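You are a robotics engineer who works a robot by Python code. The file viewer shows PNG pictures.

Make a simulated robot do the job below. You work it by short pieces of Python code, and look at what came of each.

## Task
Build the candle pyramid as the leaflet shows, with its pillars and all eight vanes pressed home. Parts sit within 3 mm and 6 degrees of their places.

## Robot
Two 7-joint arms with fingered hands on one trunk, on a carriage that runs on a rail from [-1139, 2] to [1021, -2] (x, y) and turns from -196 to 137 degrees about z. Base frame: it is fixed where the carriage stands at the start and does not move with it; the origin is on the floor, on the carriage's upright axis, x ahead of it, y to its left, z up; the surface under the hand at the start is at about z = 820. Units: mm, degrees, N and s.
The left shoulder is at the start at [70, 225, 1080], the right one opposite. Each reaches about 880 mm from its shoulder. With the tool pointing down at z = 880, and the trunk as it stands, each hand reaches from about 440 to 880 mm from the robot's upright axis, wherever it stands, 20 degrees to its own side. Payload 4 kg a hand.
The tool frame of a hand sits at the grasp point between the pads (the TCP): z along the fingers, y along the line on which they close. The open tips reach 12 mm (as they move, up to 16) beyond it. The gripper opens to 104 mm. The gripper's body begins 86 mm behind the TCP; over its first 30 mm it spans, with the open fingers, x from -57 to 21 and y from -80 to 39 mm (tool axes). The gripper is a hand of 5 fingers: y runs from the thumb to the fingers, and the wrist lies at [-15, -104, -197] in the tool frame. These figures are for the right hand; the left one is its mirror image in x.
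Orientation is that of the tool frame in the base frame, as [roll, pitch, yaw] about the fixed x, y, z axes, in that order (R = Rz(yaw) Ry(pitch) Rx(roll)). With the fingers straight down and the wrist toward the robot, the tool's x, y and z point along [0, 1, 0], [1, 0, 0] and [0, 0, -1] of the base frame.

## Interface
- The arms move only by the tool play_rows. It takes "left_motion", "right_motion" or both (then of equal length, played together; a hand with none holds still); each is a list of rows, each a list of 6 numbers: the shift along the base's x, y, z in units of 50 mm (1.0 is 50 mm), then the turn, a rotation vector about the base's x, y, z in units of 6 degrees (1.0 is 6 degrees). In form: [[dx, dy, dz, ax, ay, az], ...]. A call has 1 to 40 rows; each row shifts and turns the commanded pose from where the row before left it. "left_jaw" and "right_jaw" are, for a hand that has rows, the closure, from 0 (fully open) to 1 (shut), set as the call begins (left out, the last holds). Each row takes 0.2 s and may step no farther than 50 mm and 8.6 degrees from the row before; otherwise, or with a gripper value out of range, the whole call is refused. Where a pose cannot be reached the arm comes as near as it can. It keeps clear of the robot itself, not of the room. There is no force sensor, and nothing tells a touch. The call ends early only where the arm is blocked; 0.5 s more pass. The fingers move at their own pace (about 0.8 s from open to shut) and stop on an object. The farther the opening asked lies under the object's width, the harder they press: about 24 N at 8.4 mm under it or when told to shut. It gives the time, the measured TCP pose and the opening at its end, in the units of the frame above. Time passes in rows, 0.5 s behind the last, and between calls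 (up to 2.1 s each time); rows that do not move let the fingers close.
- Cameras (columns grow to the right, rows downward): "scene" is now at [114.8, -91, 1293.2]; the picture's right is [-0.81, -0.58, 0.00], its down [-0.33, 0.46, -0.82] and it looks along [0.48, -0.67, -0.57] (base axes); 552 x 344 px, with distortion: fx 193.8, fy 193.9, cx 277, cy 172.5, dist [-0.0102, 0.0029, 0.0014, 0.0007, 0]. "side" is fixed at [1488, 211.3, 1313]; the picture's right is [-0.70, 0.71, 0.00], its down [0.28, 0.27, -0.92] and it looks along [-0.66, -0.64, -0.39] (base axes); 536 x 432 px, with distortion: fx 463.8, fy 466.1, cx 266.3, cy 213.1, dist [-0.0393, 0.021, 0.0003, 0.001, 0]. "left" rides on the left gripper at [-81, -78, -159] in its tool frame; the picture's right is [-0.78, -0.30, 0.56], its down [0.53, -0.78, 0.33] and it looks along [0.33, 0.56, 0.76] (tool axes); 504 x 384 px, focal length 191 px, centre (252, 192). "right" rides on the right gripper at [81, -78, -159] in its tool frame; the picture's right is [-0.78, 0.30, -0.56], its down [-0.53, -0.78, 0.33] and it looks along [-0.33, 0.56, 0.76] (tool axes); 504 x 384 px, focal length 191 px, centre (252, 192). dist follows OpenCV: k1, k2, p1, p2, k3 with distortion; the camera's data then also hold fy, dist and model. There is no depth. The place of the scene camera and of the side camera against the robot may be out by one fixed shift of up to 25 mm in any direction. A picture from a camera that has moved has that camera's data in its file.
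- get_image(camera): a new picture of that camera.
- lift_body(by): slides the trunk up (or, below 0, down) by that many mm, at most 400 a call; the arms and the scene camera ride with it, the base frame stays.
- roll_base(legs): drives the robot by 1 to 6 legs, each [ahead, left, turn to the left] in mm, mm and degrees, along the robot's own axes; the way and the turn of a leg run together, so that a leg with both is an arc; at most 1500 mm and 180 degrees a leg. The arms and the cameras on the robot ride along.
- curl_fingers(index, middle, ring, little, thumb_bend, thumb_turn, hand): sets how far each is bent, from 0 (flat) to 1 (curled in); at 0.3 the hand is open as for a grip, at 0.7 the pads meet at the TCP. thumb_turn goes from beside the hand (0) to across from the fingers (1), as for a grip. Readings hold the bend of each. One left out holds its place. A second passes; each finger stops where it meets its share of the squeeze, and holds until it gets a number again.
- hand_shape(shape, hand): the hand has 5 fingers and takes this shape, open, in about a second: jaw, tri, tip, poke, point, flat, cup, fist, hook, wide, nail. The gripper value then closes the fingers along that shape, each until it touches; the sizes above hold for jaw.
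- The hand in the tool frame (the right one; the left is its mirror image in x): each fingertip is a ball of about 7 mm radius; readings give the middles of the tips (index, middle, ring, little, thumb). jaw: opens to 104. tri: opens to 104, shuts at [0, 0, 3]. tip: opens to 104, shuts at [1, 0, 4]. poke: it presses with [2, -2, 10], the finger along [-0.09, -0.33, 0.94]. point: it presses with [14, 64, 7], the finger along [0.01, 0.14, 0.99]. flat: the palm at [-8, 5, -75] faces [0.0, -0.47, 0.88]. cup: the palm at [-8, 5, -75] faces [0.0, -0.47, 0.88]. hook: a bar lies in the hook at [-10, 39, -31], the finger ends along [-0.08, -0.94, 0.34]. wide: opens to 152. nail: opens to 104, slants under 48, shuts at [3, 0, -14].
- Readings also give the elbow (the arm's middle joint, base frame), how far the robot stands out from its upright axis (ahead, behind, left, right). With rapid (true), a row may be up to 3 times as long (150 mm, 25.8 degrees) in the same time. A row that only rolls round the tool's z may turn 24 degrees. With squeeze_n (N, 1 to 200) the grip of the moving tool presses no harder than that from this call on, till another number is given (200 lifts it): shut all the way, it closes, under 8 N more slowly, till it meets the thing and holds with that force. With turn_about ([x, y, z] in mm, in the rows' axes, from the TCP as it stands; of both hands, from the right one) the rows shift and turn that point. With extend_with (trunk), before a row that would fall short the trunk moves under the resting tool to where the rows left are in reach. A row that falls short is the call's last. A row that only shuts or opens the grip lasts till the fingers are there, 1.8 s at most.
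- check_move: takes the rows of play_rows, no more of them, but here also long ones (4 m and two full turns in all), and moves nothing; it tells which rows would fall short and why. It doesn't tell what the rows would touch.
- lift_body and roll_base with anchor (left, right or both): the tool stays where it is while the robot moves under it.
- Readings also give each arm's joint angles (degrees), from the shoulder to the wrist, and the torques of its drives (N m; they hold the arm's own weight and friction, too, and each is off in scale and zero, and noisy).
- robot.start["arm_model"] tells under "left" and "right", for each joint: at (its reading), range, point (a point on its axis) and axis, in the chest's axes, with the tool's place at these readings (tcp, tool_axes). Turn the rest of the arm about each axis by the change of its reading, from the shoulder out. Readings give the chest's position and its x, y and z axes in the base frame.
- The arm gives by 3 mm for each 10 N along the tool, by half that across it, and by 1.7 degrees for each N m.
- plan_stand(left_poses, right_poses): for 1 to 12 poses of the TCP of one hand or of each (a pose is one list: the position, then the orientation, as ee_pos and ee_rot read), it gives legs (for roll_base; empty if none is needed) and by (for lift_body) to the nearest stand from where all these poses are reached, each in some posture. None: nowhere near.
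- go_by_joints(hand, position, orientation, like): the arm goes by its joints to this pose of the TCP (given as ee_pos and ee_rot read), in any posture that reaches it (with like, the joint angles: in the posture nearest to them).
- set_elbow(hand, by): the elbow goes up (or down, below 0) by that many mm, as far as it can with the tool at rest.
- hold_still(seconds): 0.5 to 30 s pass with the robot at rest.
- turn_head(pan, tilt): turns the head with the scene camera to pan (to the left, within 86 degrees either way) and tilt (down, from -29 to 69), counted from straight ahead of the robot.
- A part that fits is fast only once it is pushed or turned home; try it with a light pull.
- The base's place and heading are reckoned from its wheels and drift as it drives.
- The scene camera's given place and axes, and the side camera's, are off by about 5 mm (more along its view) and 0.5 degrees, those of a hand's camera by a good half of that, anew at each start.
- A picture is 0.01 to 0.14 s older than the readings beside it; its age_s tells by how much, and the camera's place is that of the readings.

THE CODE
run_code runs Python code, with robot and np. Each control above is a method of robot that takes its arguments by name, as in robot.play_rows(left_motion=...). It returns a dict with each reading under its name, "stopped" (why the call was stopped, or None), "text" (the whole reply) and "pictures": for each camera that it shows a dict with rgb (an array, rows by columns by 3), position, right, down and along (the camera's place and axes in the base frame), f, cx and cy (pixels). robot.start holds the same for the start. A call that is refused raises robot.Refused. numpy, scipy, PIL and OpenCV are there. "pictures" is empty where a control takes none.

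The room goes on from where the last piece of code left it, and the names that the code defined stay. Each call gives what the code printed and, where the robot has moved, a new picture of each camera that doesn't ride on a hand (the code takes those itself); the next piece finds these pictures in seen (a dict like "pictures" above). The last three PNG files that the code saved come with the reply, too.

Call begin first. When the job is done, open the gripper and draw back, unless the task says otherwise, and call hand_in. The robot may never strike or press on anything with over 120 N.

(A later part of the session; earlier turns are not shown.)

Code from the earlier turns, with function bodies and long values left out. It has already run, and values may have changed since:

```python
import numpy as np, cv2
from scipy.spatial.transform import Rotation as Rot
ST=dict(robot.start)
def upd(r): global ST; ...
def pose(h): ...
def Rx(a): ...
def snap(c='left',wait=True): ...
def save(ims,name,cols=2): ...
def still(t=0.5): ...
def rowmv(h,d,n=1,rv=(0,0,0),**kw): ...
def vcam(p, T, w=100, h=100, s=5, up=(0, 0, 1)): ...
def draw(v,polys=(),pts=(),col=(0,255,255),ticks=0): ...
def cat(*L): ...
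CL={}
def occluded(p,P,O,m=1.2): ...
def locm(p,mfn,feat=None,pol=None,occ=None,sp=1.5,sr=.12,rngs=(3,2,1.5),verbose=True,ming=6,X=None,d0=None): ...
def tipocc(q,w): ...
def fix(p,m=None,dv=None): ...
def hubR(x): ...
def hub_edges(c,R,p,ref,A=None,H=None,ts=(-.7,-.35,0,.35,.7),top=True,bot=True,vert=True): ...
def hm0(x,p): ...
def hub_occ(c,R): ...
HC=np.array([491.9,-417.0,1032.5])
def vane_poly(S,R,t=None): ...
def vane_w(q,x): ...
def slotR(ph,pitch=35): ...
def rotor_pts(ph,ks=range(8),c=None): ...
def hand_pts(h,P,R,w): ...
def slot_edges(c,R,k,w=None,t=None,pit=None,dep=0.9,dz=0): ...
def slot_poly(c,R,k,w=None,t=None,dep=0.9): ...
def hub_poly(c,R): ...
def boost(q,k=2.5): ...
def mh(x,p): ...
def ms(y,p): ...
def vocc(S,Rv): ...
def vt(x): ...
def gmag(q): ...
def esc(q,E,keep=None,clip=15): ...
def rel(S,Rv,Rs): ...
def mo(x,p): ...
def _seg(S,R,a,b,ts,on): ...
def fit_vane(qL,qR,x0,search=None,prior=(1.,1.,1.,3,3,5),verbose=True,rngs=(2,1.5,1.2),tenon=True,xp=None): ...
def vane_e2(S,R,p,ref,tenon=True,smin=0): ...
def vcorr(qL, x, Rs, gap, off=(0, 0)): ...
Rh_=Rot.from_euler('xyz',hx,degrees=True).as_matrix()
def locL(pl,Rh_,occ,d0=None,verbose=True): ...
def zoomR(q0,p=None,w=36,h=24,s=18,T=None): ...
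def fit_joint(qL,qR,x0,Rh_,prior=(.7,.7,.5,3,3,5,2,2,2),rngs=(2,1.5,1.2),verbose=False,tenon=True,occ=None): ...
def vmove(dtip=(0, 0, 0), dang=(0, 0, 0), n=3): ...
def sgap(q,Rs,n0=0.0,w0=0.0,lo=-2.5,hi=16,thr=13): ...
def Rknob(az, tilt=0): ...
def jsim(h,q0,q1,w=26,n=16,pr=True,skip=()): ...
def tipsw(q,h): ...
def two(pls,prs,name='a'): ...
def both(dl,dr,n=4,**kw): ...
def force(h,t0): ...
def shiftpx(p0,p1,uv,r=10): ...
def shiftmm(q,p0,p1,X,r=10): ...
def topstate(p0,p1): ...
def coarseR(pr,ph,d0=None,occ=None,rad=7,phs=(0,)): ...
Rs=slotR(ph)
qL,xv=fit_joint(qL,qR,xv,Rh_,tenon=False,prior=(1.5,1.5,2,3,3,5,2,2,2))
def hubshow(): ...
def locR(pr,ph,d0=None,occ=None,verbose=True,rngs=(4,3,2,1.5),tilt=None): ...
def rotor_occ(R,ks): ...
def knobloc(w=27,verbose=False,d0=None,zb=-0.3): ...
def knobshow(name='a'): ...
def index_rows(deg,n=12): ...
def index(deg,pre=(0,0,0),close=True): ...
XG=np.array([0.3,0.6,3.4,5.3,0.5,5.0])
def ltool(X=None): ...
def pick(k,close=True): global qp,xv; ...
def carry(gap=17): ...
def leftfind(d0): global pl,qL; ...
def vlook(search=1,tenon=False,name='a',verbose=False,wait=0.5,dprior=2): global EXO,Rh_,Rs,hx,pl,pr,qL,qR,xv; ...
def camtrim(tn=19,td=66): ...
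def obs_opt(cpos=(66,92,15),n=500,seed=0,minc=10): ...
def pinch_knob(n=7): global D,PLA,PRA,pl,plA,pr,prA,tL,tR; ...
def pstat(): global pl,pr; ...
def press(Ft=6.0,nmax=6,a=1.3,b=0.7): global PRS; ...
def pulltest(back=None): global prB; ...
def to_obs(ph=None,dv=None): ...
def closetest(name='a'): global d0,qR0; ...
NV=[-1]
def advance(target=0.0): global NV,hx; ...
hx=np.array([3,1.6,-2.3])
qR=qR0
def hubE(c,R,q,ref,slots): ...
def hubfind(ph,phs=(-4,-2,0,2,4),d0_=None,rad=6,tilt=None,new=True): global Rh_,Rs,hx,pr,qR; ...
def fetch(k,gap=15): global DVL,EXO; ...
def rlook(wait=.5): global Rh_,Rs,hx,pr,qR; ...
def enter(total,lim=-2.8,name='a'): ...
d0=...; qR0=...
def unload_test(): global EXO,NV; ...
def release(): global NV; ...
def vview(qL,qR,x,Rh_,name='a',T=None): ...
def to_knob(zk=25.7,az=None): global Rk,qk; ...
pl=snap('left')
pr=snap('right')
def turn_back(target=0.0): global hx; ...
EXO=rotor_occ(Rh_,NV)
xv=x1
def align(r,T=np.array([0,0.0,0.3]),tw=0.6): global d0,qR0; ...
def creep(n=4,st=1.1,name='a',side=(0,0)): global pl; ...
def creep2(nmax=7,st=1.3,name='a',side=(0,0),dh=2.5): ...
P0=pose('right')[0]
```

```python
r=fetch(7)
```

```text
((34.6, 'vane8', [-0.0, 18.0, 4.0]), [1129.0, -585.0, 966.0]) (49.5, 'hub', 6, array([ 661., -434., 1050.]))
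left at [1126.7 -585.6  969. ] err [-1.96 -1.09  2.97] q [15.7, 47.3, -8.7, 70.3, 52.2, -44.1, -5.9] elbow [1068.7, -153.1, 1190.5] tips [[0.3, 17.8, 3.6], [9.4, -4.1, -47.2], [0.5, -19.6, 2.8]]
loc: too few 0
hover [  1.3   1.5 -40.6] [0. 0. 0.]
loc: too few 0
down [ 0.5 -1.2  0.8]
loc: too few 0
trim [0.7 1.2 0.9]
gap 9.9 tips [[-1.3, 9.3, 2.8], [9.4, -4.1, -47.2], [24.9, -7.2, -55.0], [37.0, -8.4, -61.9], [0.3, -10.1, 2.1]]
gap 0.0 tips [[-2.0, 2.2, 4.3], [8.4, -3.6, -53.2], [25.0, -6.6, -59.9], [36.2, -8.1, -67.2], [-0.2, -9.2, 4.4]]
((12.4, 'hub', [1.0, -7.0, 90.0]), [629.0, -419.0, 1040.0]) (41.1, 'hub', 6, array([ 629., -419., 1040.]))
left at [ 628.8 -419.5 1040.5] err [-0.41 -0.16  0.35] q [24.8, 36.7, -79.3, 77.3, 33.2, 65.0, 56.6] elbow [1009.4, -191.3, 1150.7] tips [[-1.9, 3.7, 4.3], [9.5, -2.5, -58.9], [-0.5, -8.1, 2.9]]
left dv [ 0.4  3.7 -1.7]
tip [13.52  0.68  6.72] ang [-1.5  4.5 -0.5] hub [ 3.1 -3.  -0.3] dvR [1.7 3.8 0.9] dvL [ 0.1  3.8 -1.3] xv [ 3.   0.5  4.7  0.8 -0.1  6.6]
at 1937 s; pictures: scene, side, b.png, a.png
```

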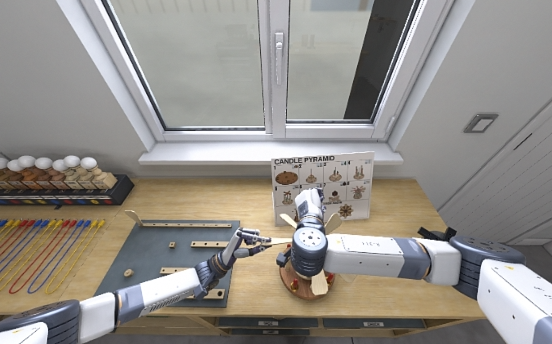

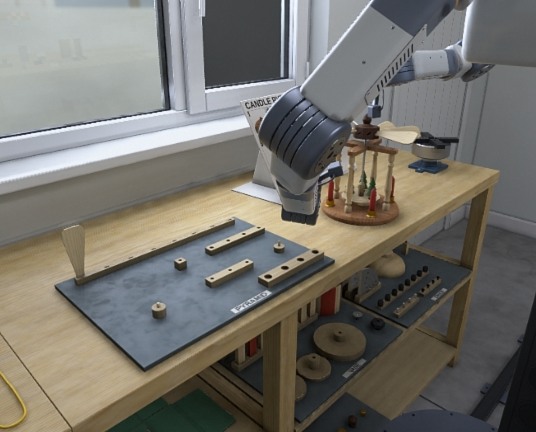

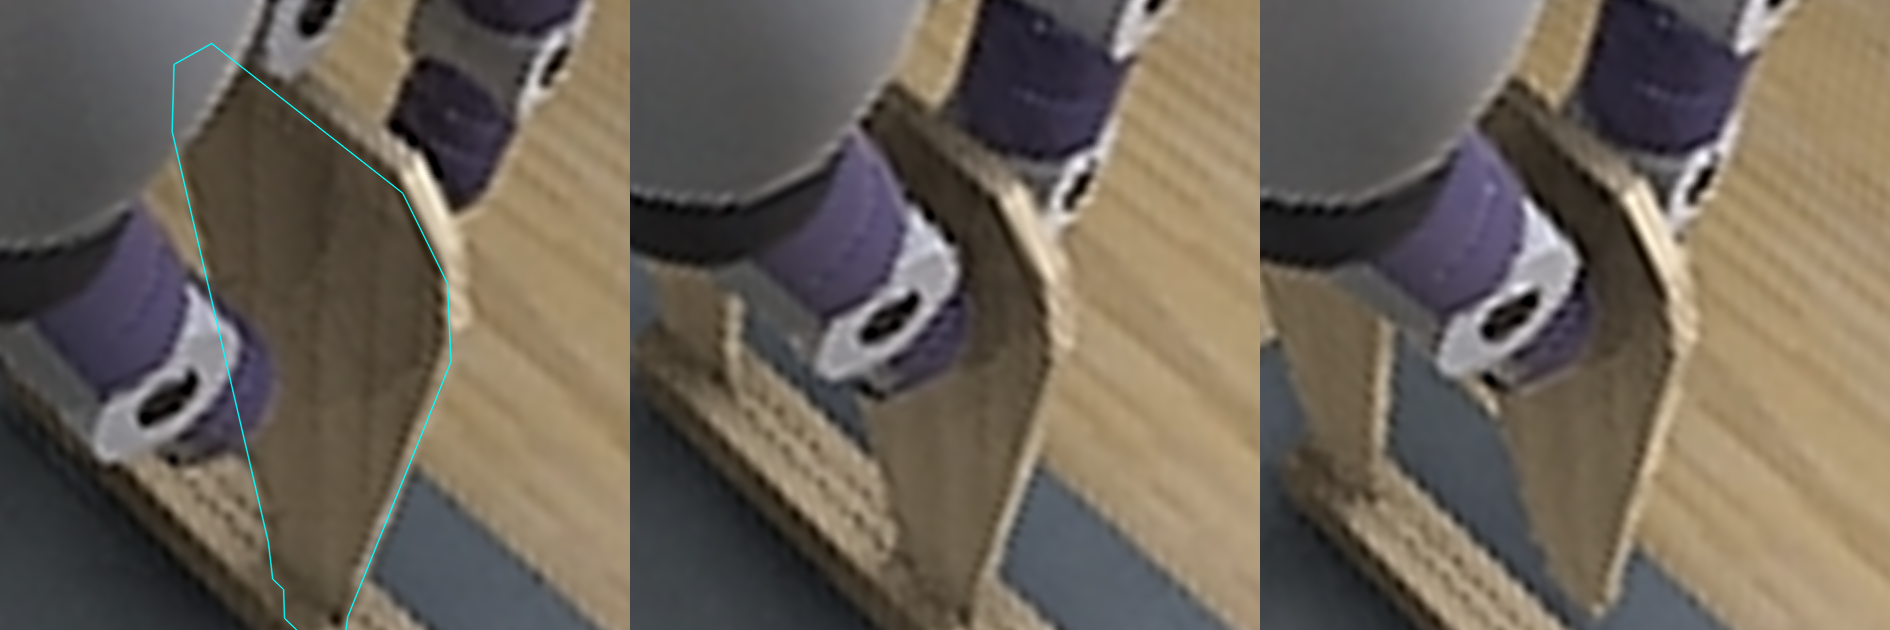

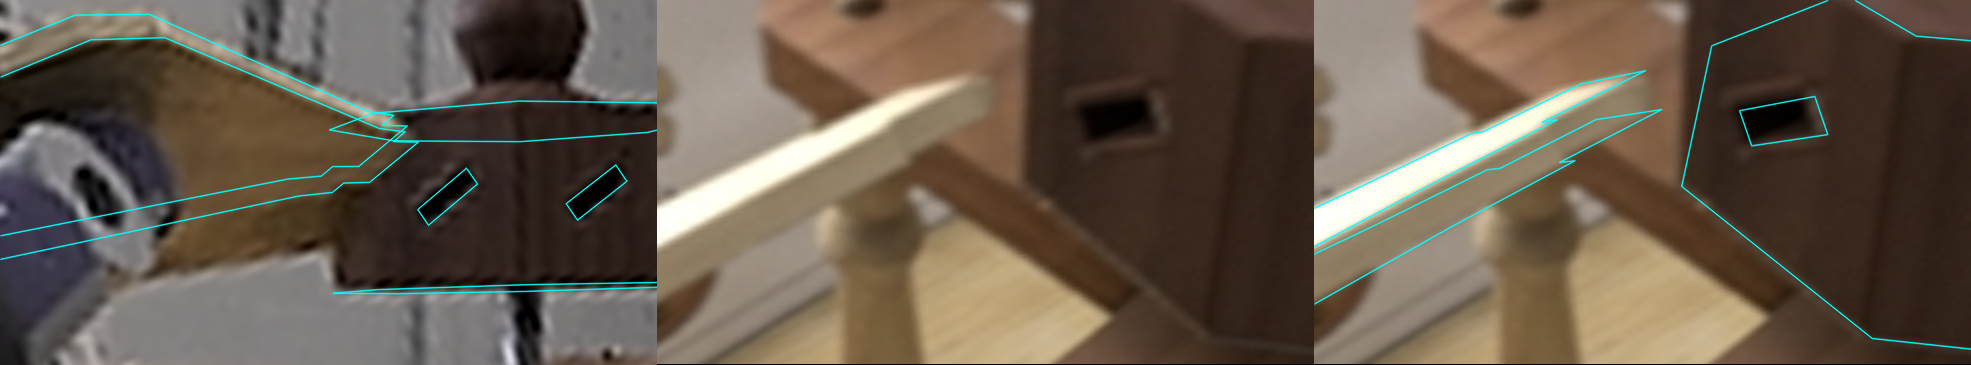

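```python
ims=[]; sols=[]
for ph in (-0.3,-2.2):
    q,h=locR(pr,ph,d0=qR['dv'],occ=np.r_[vocc(*vane_w(qL,xv)),EXO],verbose=False,rngs=(1.2,1.0),tilt=hx[:2]); sols.append((q,h)); print(h.round(1),q['dv'][:3].round(1))
    R=hubR(np.r_[0,0,0,h]); v=vcam(q,HC+[22,12,0],80,50,12); v['rgb']=np.clip(v['rgb']*1.8,0,255).astype(np.uint8)
    ims.append(draw(v,hub_poly(HC,R)[:2]+[slot_poly(HC,R,k,dep=0) for k in(0,1)]+sum([vane_poly(HC+R@slotR(45*k)[:,0]*30,R@slotR(45*k)) for k in (-1,-6)],[])))
ims.append(v['rgb'])
save(ims,'a',cols=2)
```

```text
[ 3.1 -3.  -0.3] [1.8 3.9 0.9]
[ 3.2 -2.6 -2.2] [2.  4.  1.1]
at 1937 s; pictures: a.png
```

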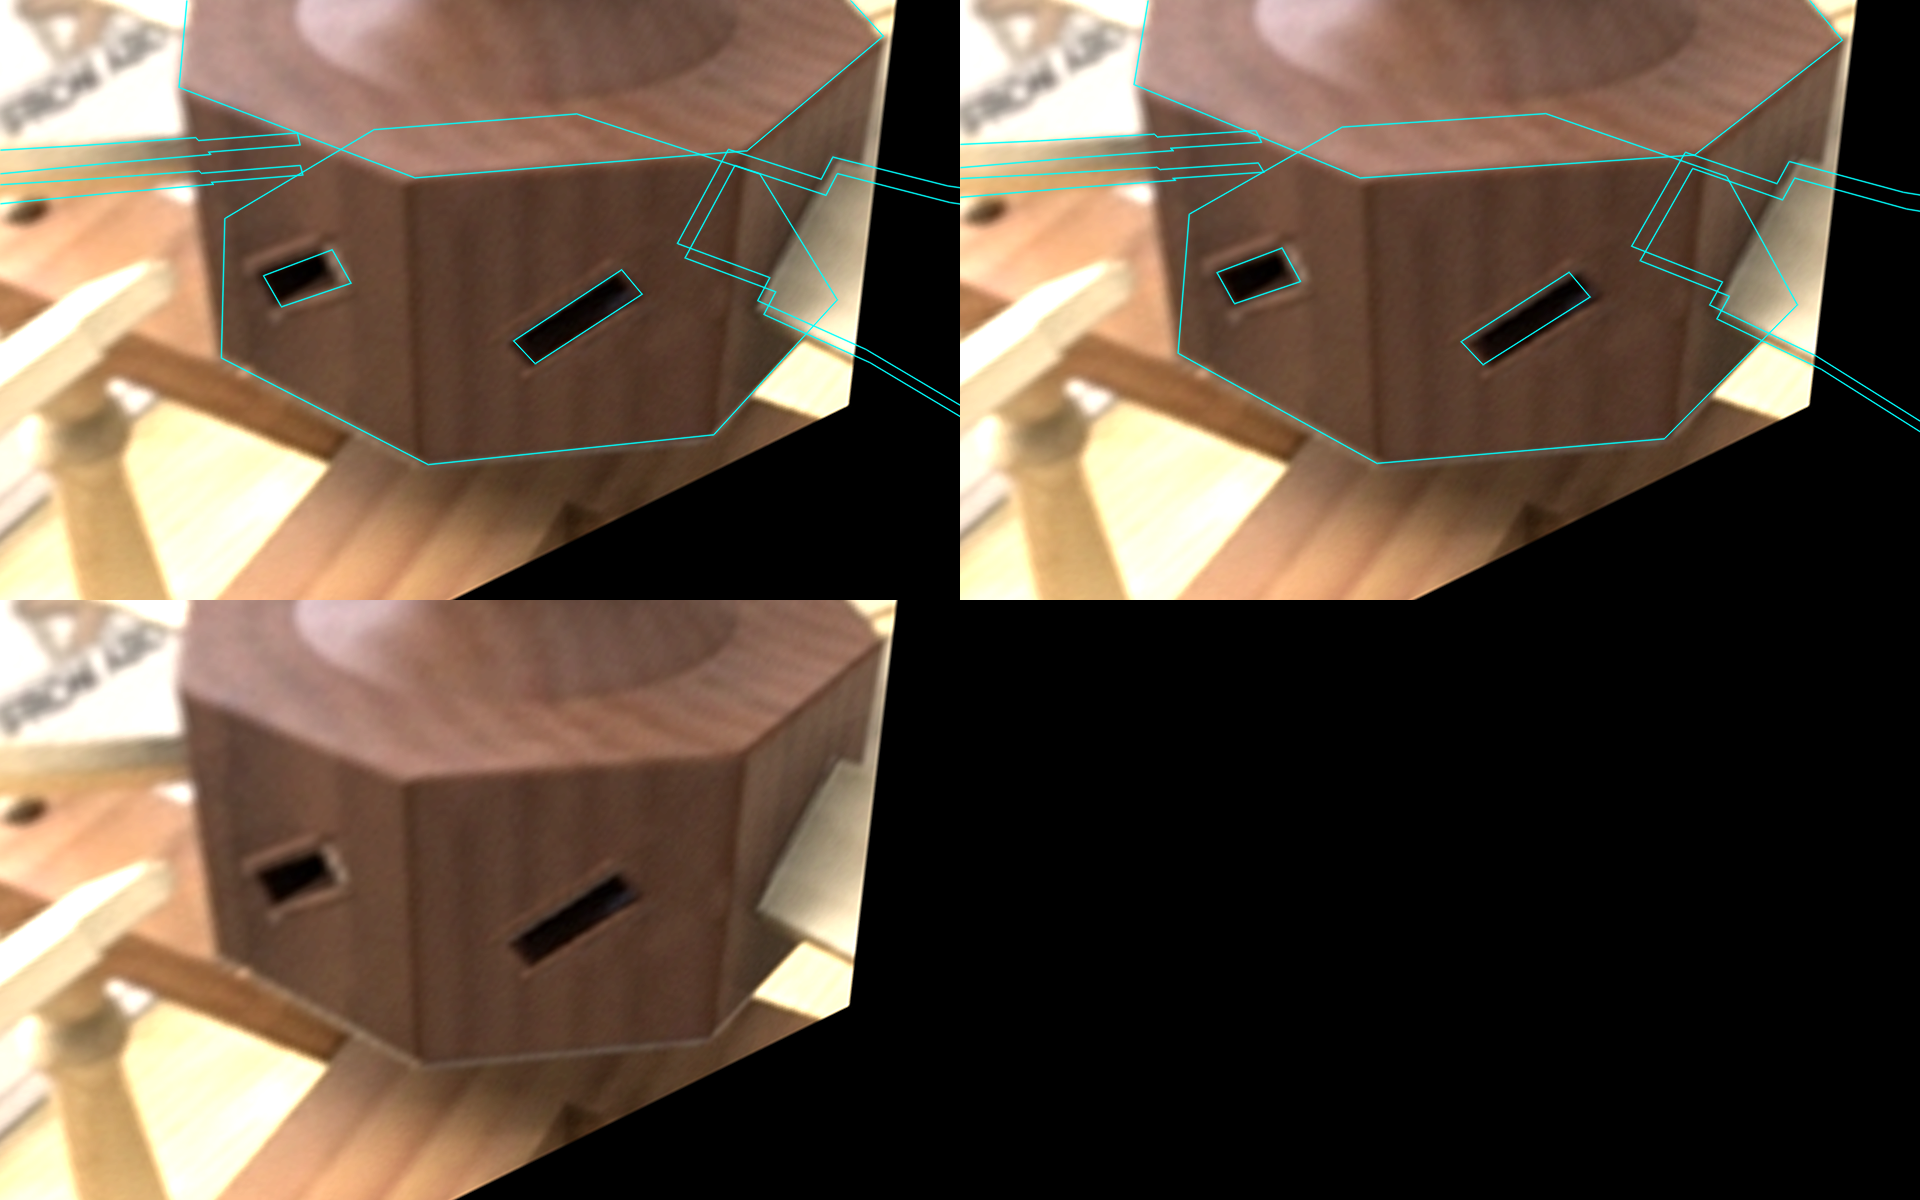

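```python
FRZ=None
def vlook(search=1,tenon=False,name='a',verbose=False,wait=0.5,dprior=2):
    global pl,pr,qR,qL,hx,Rh_,Rs,xv,EXO
    if wait: still(wait)
    EXO=rotor_occ(Rh_,NV); s1=1 not in [k%8 for k in NV]
    pl=snap('left'); pr=snap('right'); dL=np.r_[qL['dv'][:3],0,0,0]; vo=np.r_[vocc(*vane_w(fix(pl,dv=dL),xv)),EXO]
    qR,hx=locR(pr,hx[2],d0=qR['dv'],occ=vo,verbose=verbose); raw=np.r_[hx,qR['dv'][:3]]
    if FRZ is not None and abs(hx[2]-FRZ[0][2])<2 and np.linalg.norm(qR['dv'][:3]-FRZ[1][:3])<0.8: hx=FRZ[0].copy(); qR=fix(pr,dv=FRZ[1])
    Rh_=Rot.from_euler('xyz',hx,degrees=True).as_matrix(); Rs=Rh_@Rx(35)
    href=(HC,Rh_)
    q=locm(pl,lambda q: cat(hub_edges(HC,Rh_,q,href),*([slot_edges(HC,Rh_,1,dep=.2)] if s1 else [])),None,None,np.r_[vo,hub_occ(HC,Rh_),tipocc(fix(pl,dv=dL),7.5)],sp=50,sr=.001,d0=dL,verbose=False,rngs=(2.5,1.5))
    a=HC-q['position']; a/=np.linalg.norm(a); e=q['dv'][:3]-dL[:3]; e-=a*(e@a); q=fix(pl,dv=np.r_[dL[:3]+e,0,0,0])
    xg=xv.copy(); xg[:3]=XG[:3]
    G={0:None,1:(np.arange(-1.6,1.7,.4),[-1,0,1],[-3,0,3]),2:(np.arange(-4,4.1,.4),[-3,-1.5,0,1.5,3],[-6,-3,0,3,6])}[search]
    xg=fit_vane(q,qR,xg,search=G,tenon=False,verbose=verbose,prior=(.7,.7,.5,3,3,5))
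    qL,xv=fit_joint(q,qR,xg,Rh_,verbose=verbose,tenon=tenon,prior=(.7,.7,.5,3,3,5,dprior,dprior,dprior))
    r=rel(*vane_w(qL,xv),Rs); print('tip',r[0],'ang',r[1],'hub',hx.round(1),'raw',raw.round(1),'dvL',qL['dv'][:3].round(1),'xv',xv.round(1))
    if name: vview(qL,qR,xv,Rh_,name)
    return r
FRZ=((sols[0][1]+sols[1][1])/2,(sols[0][0]['dv']+sols[1][0]['dv'])/2)
r=vlook(1,tenon=True,wait=0,name=None)
e=np.array([11,0,0.3])-r[0]; vmove(e,np.array([-0.8,0,0])-r[1],4); r=vlook(1,tenon=True,name=None)
r=align(r)
```

```text
tip [13.62  1.27  6.4 ] ang [-1.6  4.9  0.4] hub [ 3.1 -2.8 -1.3] raw [ 3.1 -3.  -0.4  1.7  3.9  0.9] dvL [-0.1  3.5 -1.3] xv [ 2.8  0.4  4.4  0.9 -0.   6.7]
tip [10.57  0.08 -0.21] ang [-0.7 -0.5  0.2] hub [ 3.1 -2.8 -1.3] raw [ 3.3 -2.6 -2.1  2.   4.   1.1] dvL [-0.6  4.1 -1.5] xv [ 2.5  0.2  3.8  1.3 -0.1  6.4]
tip [ 5.47 -0.4   1.16] ang [-1.   0.6  0.2] hub [ 3.1 -2.8 -1.3] raw [ 3.3 -2.6 -2.   1.9  3.9  1.1] dvL [-1.6  3.6 -0.7] xv [2.3 0.1 3.7 0.6 0.3 6.8]
tip [5.13 3.33 0.38] ang [-1.   1.  -1.7] hub [ 3.1 -2.8 -1.3] raw [ 3.1 -3.  -0.3  1.8  3.8  0.9] dvL [ 0.   3.8 -0.7] xv [ 2.4  0.1  2.9  0.3 -1.7  6.7]
tip [ 0.72 -2.43  0.3 ] ang [-0.8  0.8  1.6] hub [ 3.1 -2.8 -1.3] raw [ 3.2 -2.7 -1.   1.9  3.9  1. ] dvL [-1.2  2.4 -0.3] xv [ 2.3 -0.   3.4  0.5  0.1  6.7]
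tip [1.13 2.01 1.21] ang [-0.5  1.4 -2. ] hub [ 3.1 -2.8 -1.3] raw [ 3.2 -2.7 -0.8  2.   4.   1. ] dvL [-2.5  2.8 -0.8] xv [ 2.1 -0.5  2.5  0.3 -1.9  6.3]
tip [ 3.77 -2.7  -0.44] ang [-0.6 -0.2  1.5] hub [ 3.1 -2.8 -1.3] raw [ 3.1 -2.8 -0.4  1.9  3.8  0.9] dvL [-1.3  2.9 -2.2] xv [ 2.2 -0.2  2.7  0.6 -0.2  6.5]
at 1946 s; pictures: scene, side, a.png
```

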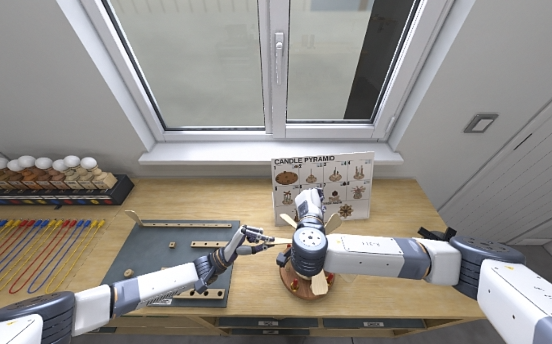

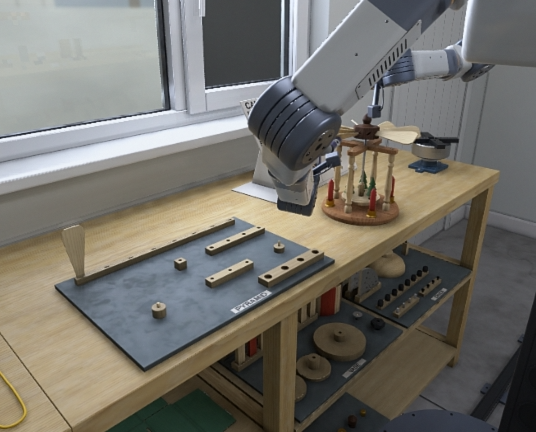

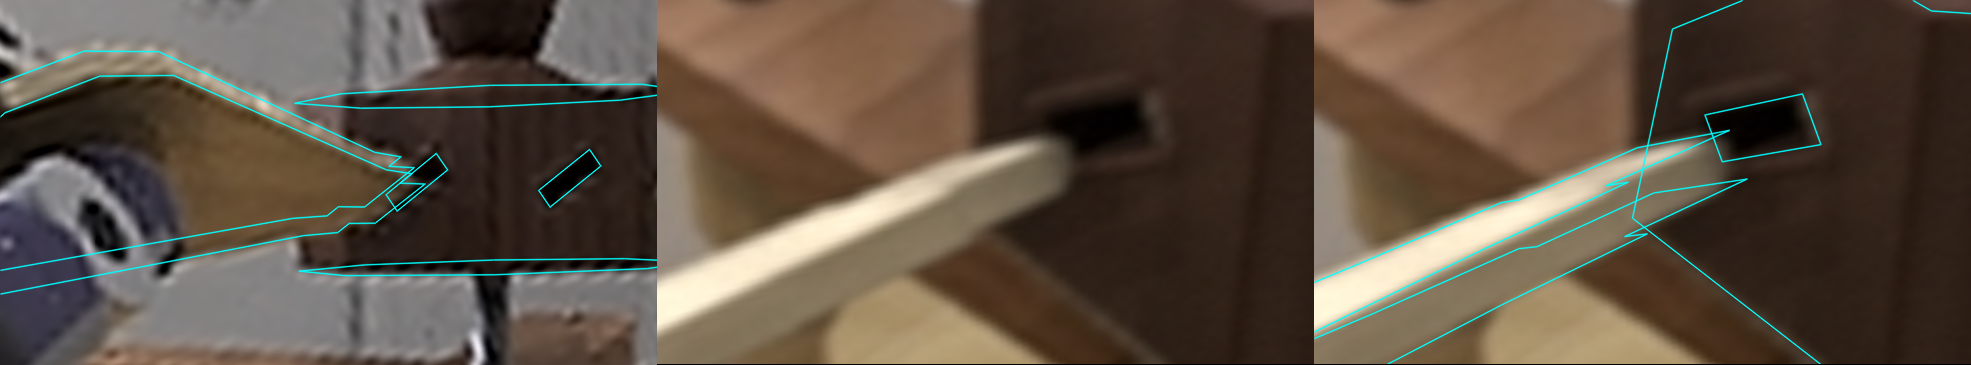

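```python
ims=[]
for x in (xv,np.array([2.2,-0.2,2.7,0.4,-1.8,6.5])):
    S,Rv=vane_w(qL,x)
    v1=vcam(qL,HC+Rs[:,0]*55,75,42,12.5); v1['rgb']=np.clip(v1['rgb']*1.7,0,255).astype(np.uint8)
    ims.append(draw(v1,vane_poly(S,Rv)+[slot_poly(HC,Rh_,k,dep=0) for k in(0,1)]))
v2=vcam(qR,HC+Rs[:,0]*42,40,22.4,23.4)
save(ims+[v1['rgb'],draw(v2,vane_poly(*vane_w(qL,xv)))],'a',cols=2)
```

```text
at 1946 s; pictures: a.png
```

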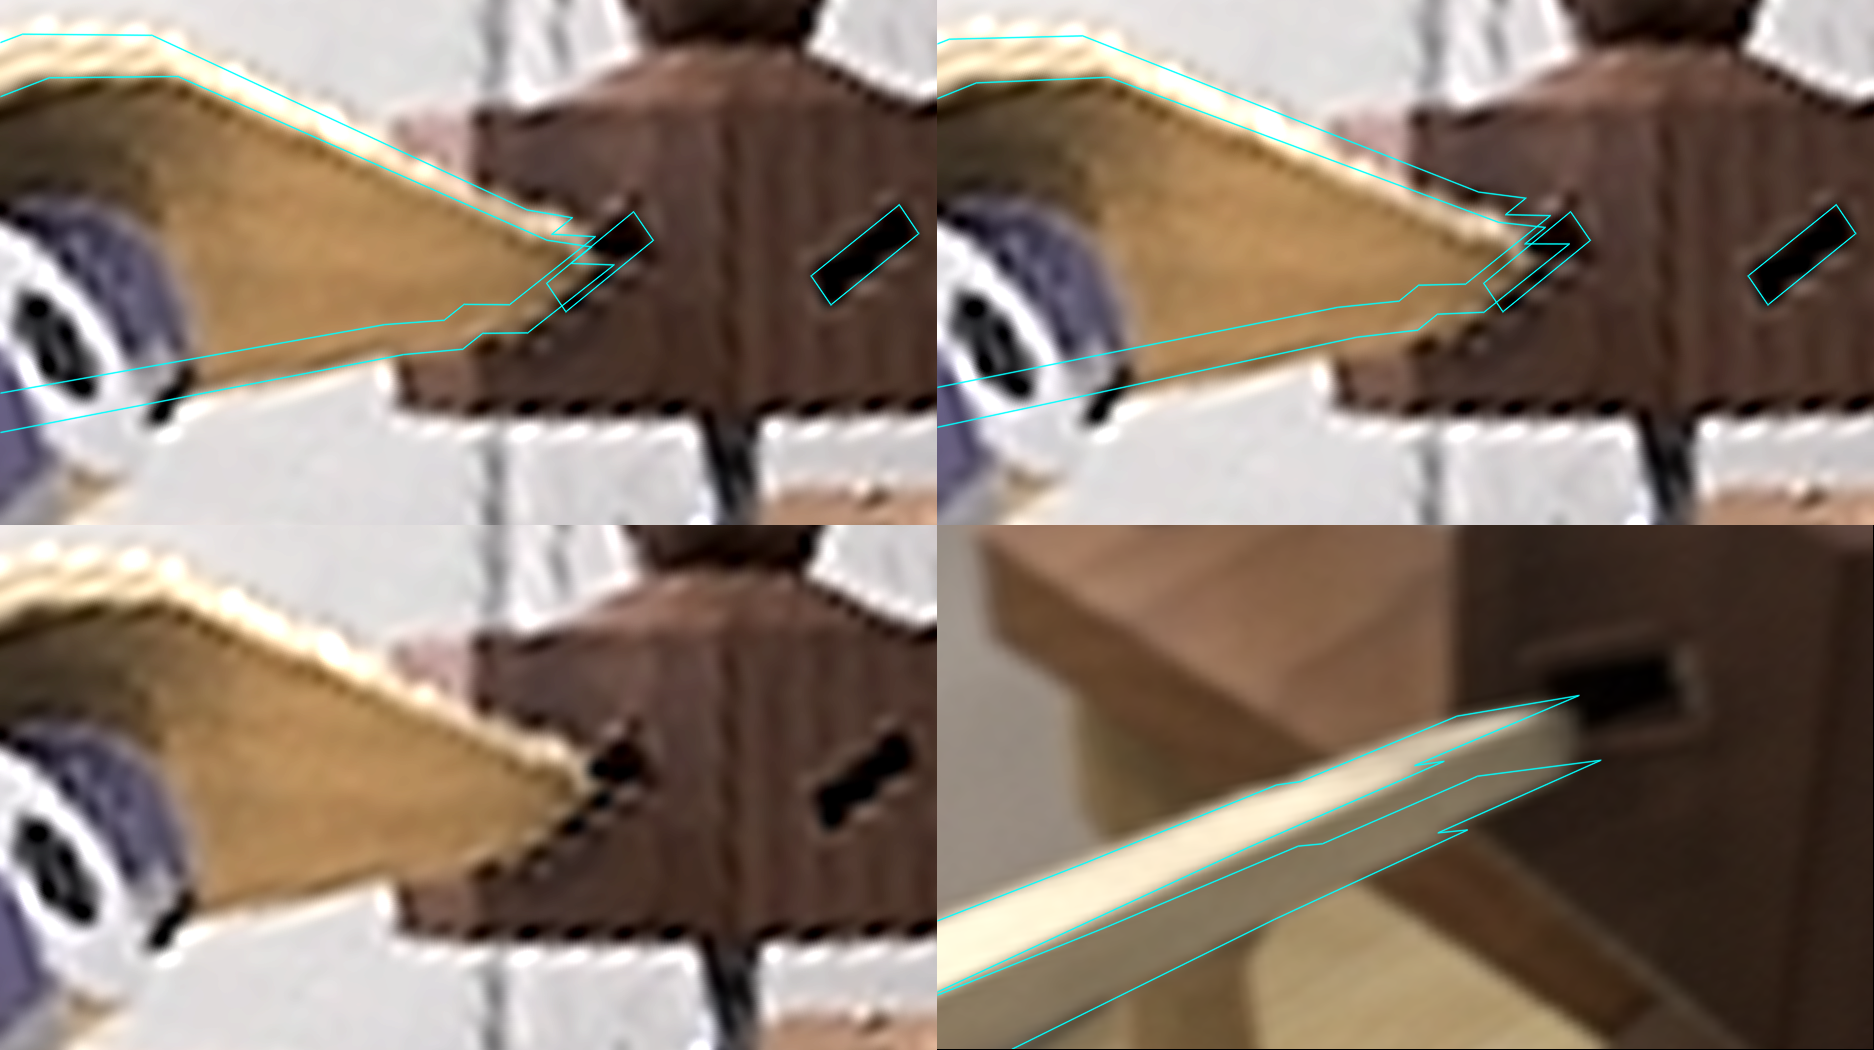

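```python
XF=np.array([2.3,0.0,3.3,0.7,0.0,6.6])
def vtrack(name='a',wait=0.5,tenon=True):
    global pl,pr,qR,qL,hx,Rh_,Rs,xv,EXO
    if wait: still(wait)
    EXO=rotor_occ(Rh_,NV); s1=1 not in [k%8 for k in NV]
    pl=snap('left'); pr=snap('right'); dL=np.r_[qL['dv'][:3],0,0,0]; vo=np.r_[vocc(*vane_w(fix(pl,dv=dL),XF)),EXO]
    qR,hx=locR(pr,hx[2],d0=qR['dv'],occ=vo,verbose=False); raw=np.r_[hx,qR['dv'][:3]]
    if FRZ is not None and abs(hx[2]-FRZ[0][2])<2 and np.linalg.norm(qR['dv'][:3]-FRZ[1][:3])<0.8: hx=FRZ[0].copy(); qR=fix(pr,dv=FRZ[1])
    Rh_=Rot.from_euler('xyz',hx,degrees=True).as_matrix(); Rs=Rh_@Rx(35); href=(HC,Rh_)
    q=fix(pl,dv=dL); O=np.r_[vo,hub_occ(HC,Rh_),tipocc(q,7.5)]
    E=cat(hub_edges(HC,Rh_,q,href),*([slot_edges(HC,Rh_,1,dep=.2)] if s1 else [])); k=~occluded(q,E[0],O)
    a=HC-q['position']; a/=np.linalg.norm(a); u=np.cross(a,[0,0,1]); u/=np.linalg.norm(u); v=np.cross(a,u)
    b=max((esc(q,(E[0]+u*i+v*j,E[1]+u*i+v*j,E[2]+u*i+v*j),k,clip=20),i,j) for i in np.arange(-3,3.1,.4) for j in np.arange(-3,3.1,.4))
    dL[:3]-=u*b[1]+v*b[2]; q=fix(pl,dv=dL); ref=vane_w(q,XF); Ot=tipocc(q,7.5)
    Ev=vane_e2(*ref,qR,ref,tenon); kv=~occluded(qR,Ev[0],Ot)
    b=max((esc(qR,tuple(e+a*i+Rs[:,2]*j for e in Ev),kv)-abs(j)*15,i,j) for i in np.arange(-3,3.1,.4) for j in np.arange(-1.2,1.3,.3))
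    dL[:3]+=a*b[1]; q=fix(pl,dv=dL); x0=XF.copy()
    qL,xv=fit_joint(q,qR,x0,Rh_,tenon=tenon,prior=(.3,.3,.3,.5,.3,1.5,1.5,1.5,1.5))
    r=rel(*vane_w(qL,xv),Rs); print('tip',r[0],'ang',r[1],'hub',hx.round(1),'raw',raw.round(1),'dvL',qL['dv'][:3].round(1),'xv',xv.round(1),'gap',sgap(qR,Rs))
    if name: vview(qL,qR,xv,Rh_,name)
    return r
r=vtrack(wait=0,name=None)
T=np.array([0,0,0.3]); e=(T-r[0]); e[0]=3.5-r[0][0]; vmove(e*[1,.85,.85],(0,0,-1.2),4); r=vtrack()
```

```text
tip [ 3.57 -3.01 -0.51] ang [-0.7 -0.3  1.7] hub [ 3.1 -2.8 -1.3] raw [ 3.2 -2.5 -2.1  2.   3.9  1.1] dvL [-0.9  3.2 -2.2] xv [ 2.3 -0.   3.3  0.6  0.   6.5] gap [(0.7, 18), (7.8, 35)]
tip [ 3.75 -0.16  0.37] ang [-0.8 -0.2  0.4] hub [ 3.1 -2.8 -1.3] raw [ 3.1 -3.  -0.3  1.8  3.8  0.9] dvL [-1.4  4.2 -2. ] xv [2.4 0.1 3.4 0.8 0.1 6.6] gap [(0.8, 18), (7.2, 35)]
at 1948 s; pictures: scene, side, a.png
```

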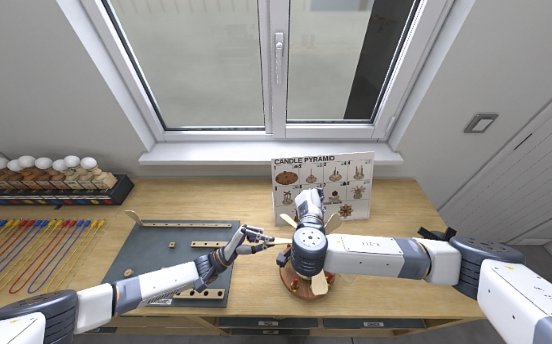

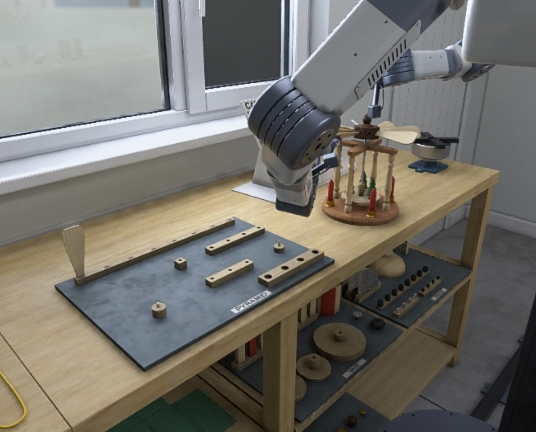

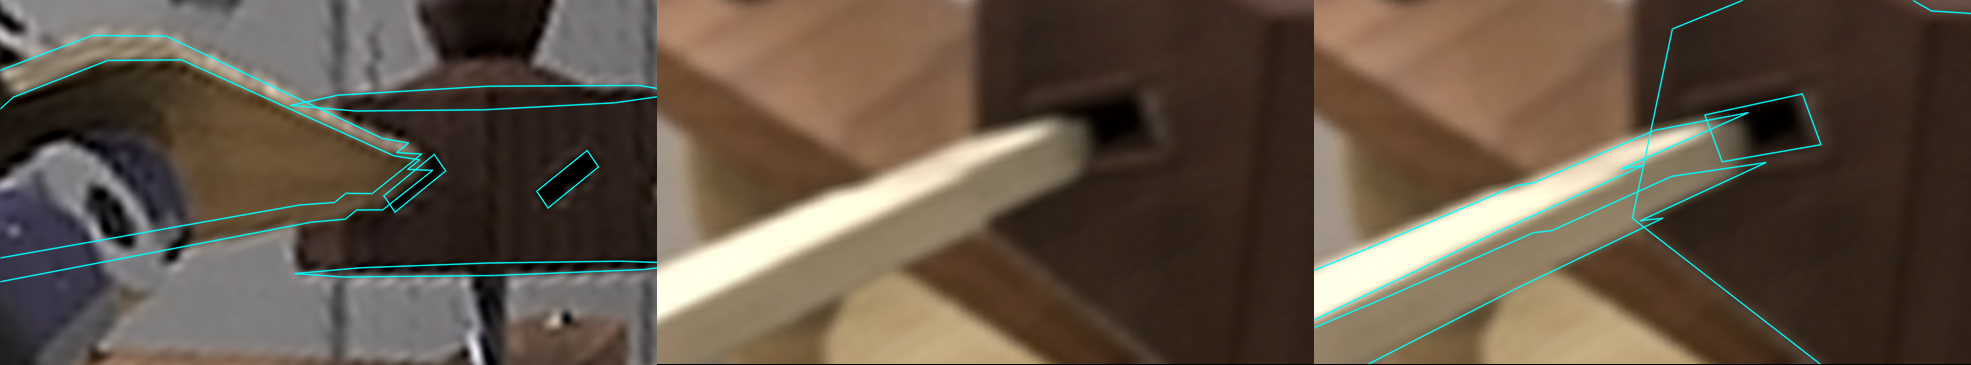

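```python
def feed(r,nmax=8,T=np.array([0,-0.1,0.25]),stop=-1.2):
    global qR0,d0
    qR0=qR; d0=qR['dv'][:3].copy(); ims=[]; h0=hx.copy()
    for i in range(nmax):
        e=(T-r[0])*.6; bad=abs(r[0][1]-T[1])>0.9 or abs(r[0][2]-T[2])>0.7
        e[0]=0 if (bad and r[0][0]<2.5 and r[0][0]>0) else -1.2
        if r[0][0]<0.2: e[1:]=0
        rowmv('left',Rs@e,3); r=vtrack(name=None); ims.append(zoomR(qR0,pr,s=16.5,w=30,h=22))
        if abs(hx[2]-h0[2])>2.2 or np.linalg.norm(qR['dv'][:3]-d0)>1.0: print('STOP'); break
        if r[0][0]<stop: break
    save(ims,'a',cols=4); return r
r=feed(r)
```

```text
tip [2.61 1.4  0.05] ang [-0.9 -0.5  0.4] hub [ 3.1 -2.8 -1.3] raw [ 3.2 -2.7 -1.1  2.   4.   1.1] dvL [-0.9  2.8 -0.5] xv [ 2.3 -0.   3.3  0.9  0.1  6.8] gap [(0.8, 19), (4.0, 48)]
tip [ 1.79 -0.01 -0.66] ang [-0.7 -1.   0.2] hub [ 3.1 -2.8 -1.3] raw [ 3.1 -2.9 -0.4  1.9  3.9  0.9] dvL [-1.2  2.7 -1.7] xv [ 2.3 -0.   3.3  1.4  0.   6.5] gap [(0.8, 17), (4.0, 41)]
tip [ 2.2  -0.03 -1.26] ang [-0.5 -1.3  0.3] hub [ 3.1 -2.8 -1.3] raw [ 3.2 -2.9 -0.4  1.7  3.8  0.9] dvL [-1.   2.8 -1.7] xv [ 2.2 -0.1  3.3  1.7  0.   6.3] gap [(4.0, 49), (5.5, 18)]
tip [ 1.77 -0.76 -0.6 ] ang [-0.5 -1.3  0.5] hub [ 3.1 -2.8 -1.3] raw [ 3.1 -3.  -0.4  1.8  3.8  0.9] dvL [-0.3  2.8 -0.1] xv [2.3 0.1 3.3 1.7 0.2 6.3] gap [(0.7, 16), (3.4, 43), (4.9, 16)]
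tip [ 3.6  -0.17  0.17] ang [-0.5 -1.6  0.3] hub [ 3.1 -2.8 -1.3] raw [ 3.1 -2.8 -0.6  1.8  3.9  0.9] dvL [ 0.5  3.5 -2.5] xv [2.5 0.4 3.4 2.1 0.1 6.3] gap [(0.9, 19), (4.8, 34), (12.2, 15)]
tip [ 1.13 -0.08  0.21] ang [-0.6 -1.6  0.4] hub [ 3.1 -2.8 -1.3] raw [ 3.2 -2.9 -0.5  1.8  3.8  0.9] dvL [ 0.1  3.2 -0.4] xv [2.3 0.2 3.3 1.9 0.1 6.4] gap [(0.8, 17), (3.0, 32), (9.9, 21)]
tip [ 1.33 -0.1   0.22] ang [-0.7 -1.6  0.4] hub [ 3.1 -2.8 -1.3] raw [ 3.2 -2.9 -0.6  1.8  3.8  0.9] dvL [ 1.8  4.2 -0.3] xv [2.4 0.5 3.4 2.  0.2 6.6] gap [(0.7, 18), (2.8, 19), (4.0, 14), (9.0, 29)]
tip [-1.17 -0.03  0.35] ang [-0.5 -1.5  0.4] hub [ 3.1 -2.8 -1.3] raw [ 3.2 -2.8 -1.2  2.   3.9  1. ] dvL [-0.4  2.7 -0.8] xv [2.3 0.2 3.3 1.9 0.1 6.2] gap [(1.1, 22), (7.9, 18)]
at 1958 s; pictures: scene, side, a.png
```

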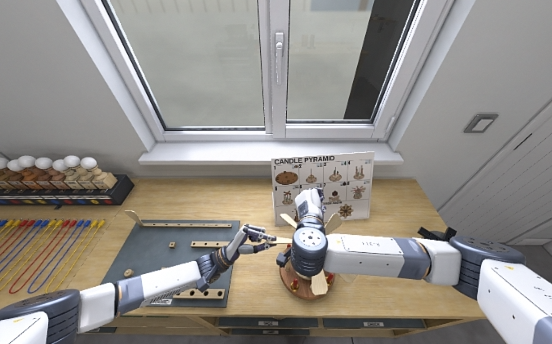

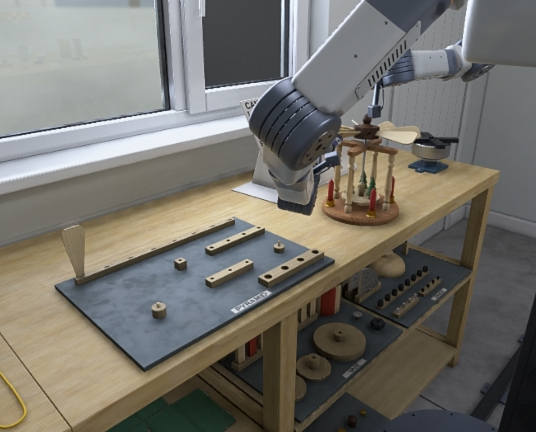

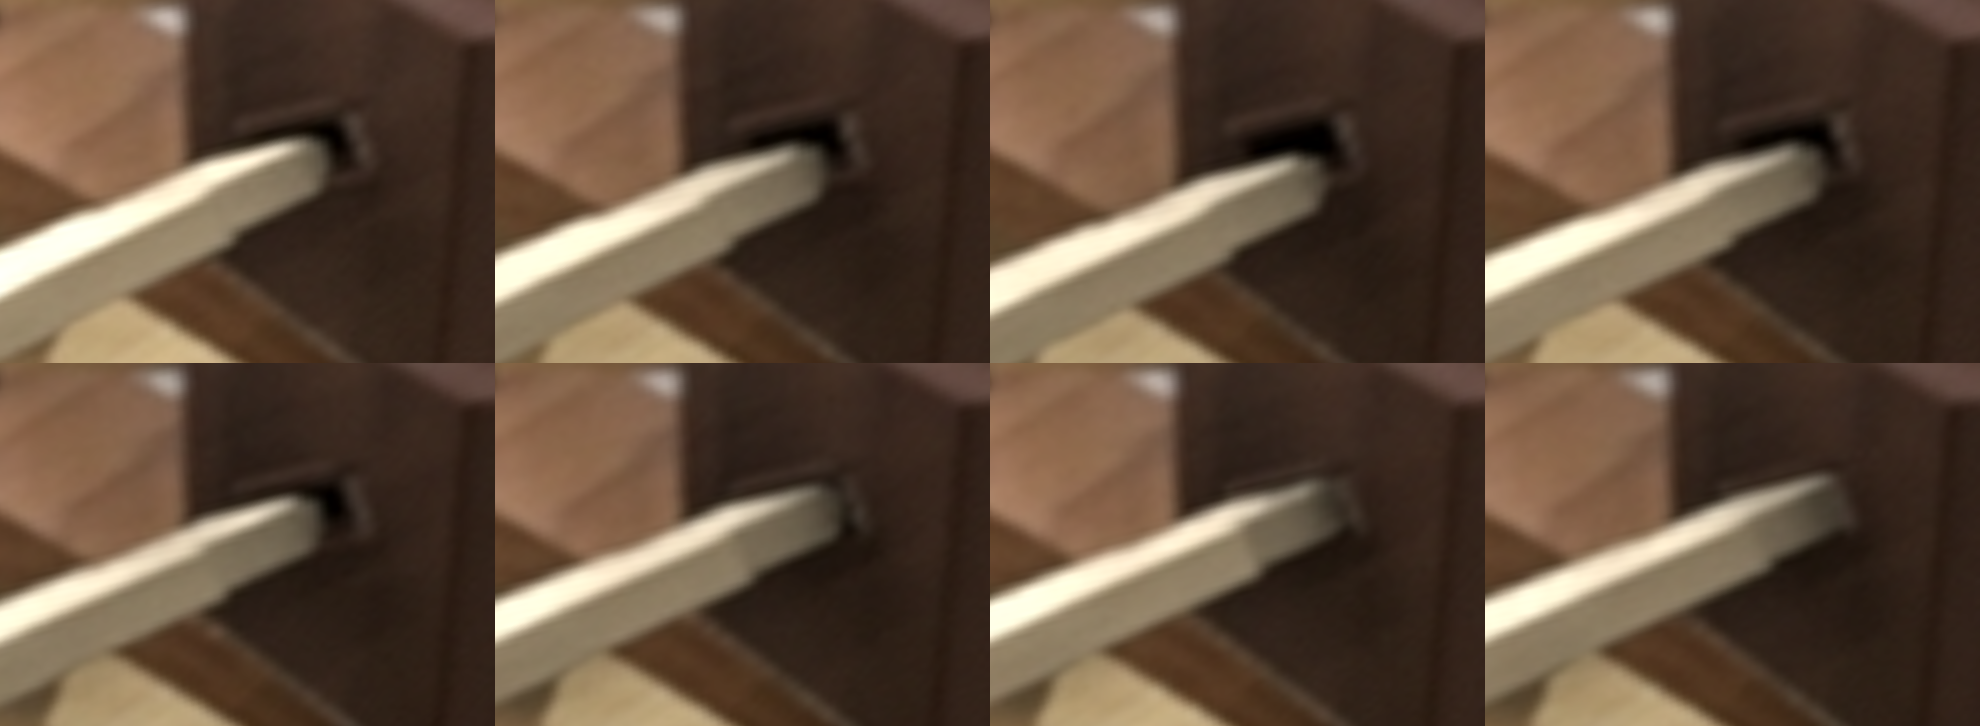

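```python
FRZ=None; creep2(10)
```

```text
hub moved [0.13 0.18 0.08] [ 3.2 -3.  -0.7] L [ 612.4 -422.3 1041.5] gap [(1.4, 19), (7.1, 29)]
hub moved [0.16 0.2  0.09] [ 3.3 -3.1 -0.9] L [ 611.6 -422.4 1043.8] gap [(1.3, 22), (5.7, 36)]
hub moved [0.11 0.15 0.05] [ 3.2 -3.1 -1.5] L [ 611.  -422.4 1041.8] gap [(1.3, 19), (3.5, 50)]
hub moved [0.16 0.21 0.12] [ 3.2 -3.  -1.6] L [ 608.8 -421.9 1042. ] gap [(2.6, 40)]
hub moved [0.12 0.17 0.1 ] [ 3.2 -3.1 -1.7] L [ 607.  -422.1 1042.3] gap [(1.4, 44)]
hub moved [0.06 0.17 0.04] [ 3.4 -3.2 -2.4] L [ 607.2 -423.  1042.8] gap [(0.4, 32)]
hub moved [-0.74  0.12 -0.11] [ 3.4 -3.3 -3. ] L [ 606.1 -422.2 1041.9] gap [(0.0, 26)]
seated
at 1967 s; pictures: scene, side, a.png
```

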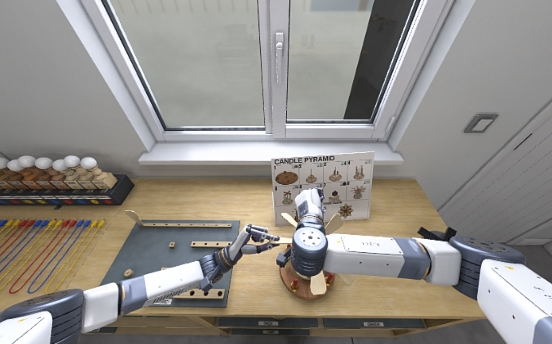

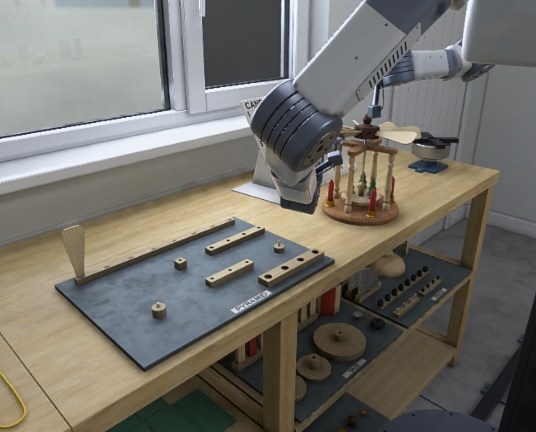

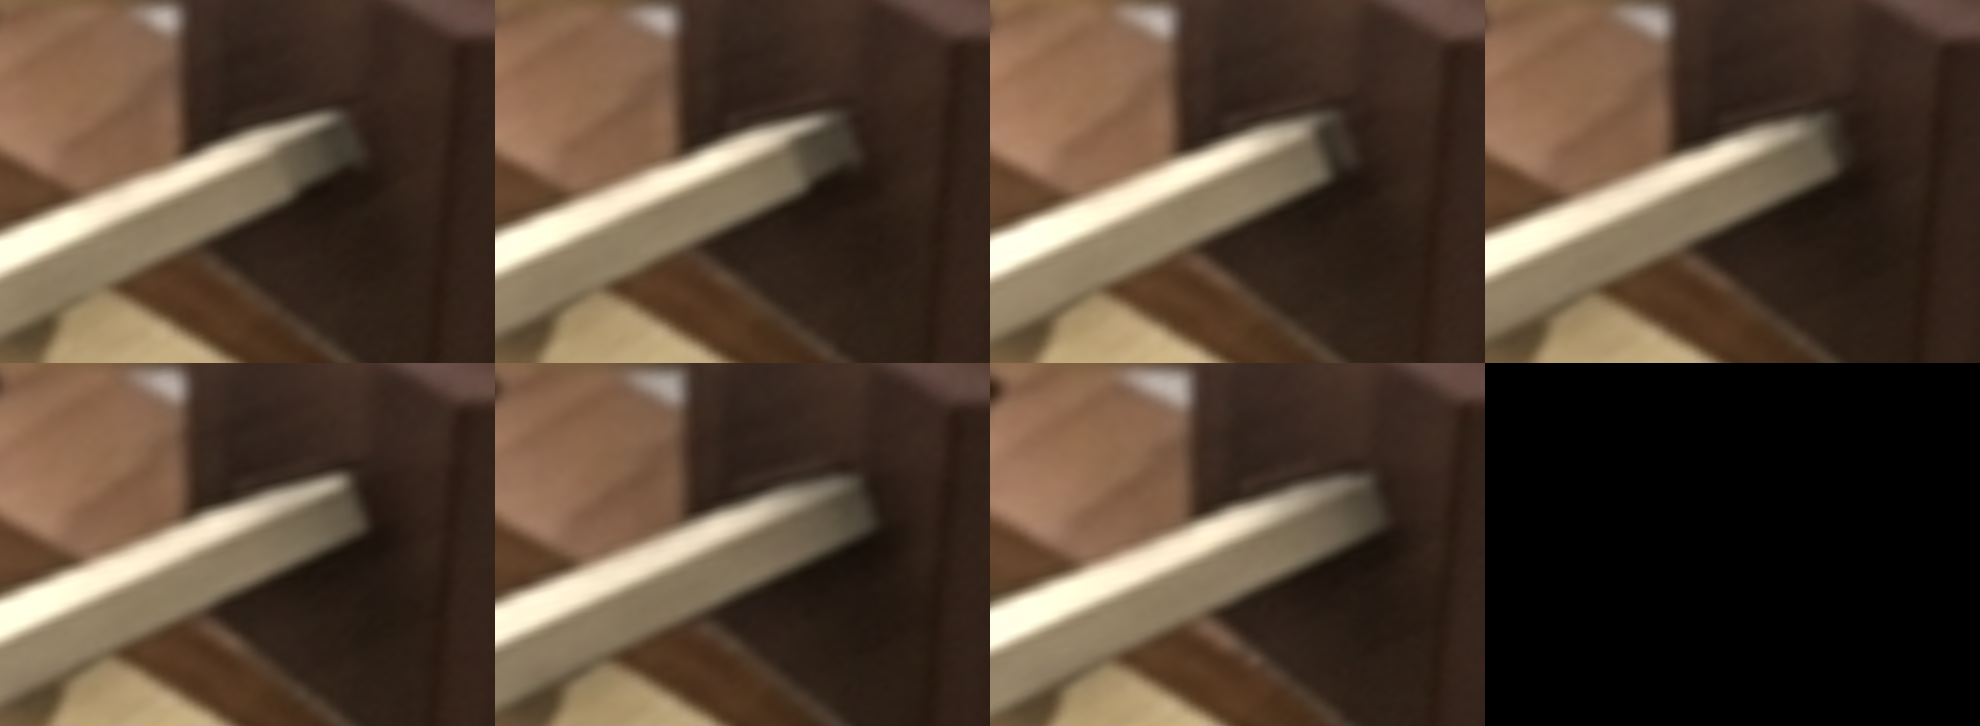

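```python
CL['rotor']=rotor_pts(hx[2],ks=NV+[0]); to_knob(); pinch_knob()
```

```text
((16.0, 'hub', [0.0, 27.0, 4.0]), [485.0, -422.0, 1094.0])
right at [ 485.8 -422.5 1093.2] err [ 0.67 -0.99 -0.94] q [50.4, 40.5, -59.6, 93.7, 106.1, -82.7, -34.0] elbow [165.1, -286.9, 1248.7] tips [[0.3, 28.2, 3.6], [-9.2, -2.8, -46.9], [-0.6, -27.4, 2.3]]
knob err [  5.   -1.7 -33.5] [ 1.   2.4 -0.3]
knob err [ 0.7 -1.3 -3.8] [-0.6  3.7 -0.3]
knob err [-1.3 -0.9  2.2] [ 1.1  1.9 -0.3] [ 489.8 -422.3 1059.7]
knob err [ 0.2  0.1 -0.5] [ 0.2  3.  -0.3] [ 489.5 -424.1 1060.7]
gap 25.4 tips [[1.3, 16.6, 1.9], [-9.3, -3.9, -49.8], [-25.1, -6.8, -58.1], [-36.0, -7.9, -63.6], [0.3, -15.7, 1.8]]
gap 20.2 tips [[1.3, 16.6, 1.9], [-8.7, -4.3, -57.3], [-23.9, -6.2, -64.1], [-35.6, -6.2, -69.0], [-0.2, -16.6, 2.7]]
on closing hub [-0.4  0.4] cross [-0.4 -0.1] base [ 0.1 -2. ] 19.9 [1.3, 16.6, 1.9] [-0.2, -16.6, 2.7]
at 1981 s; pictures: scene, side, a.png
```

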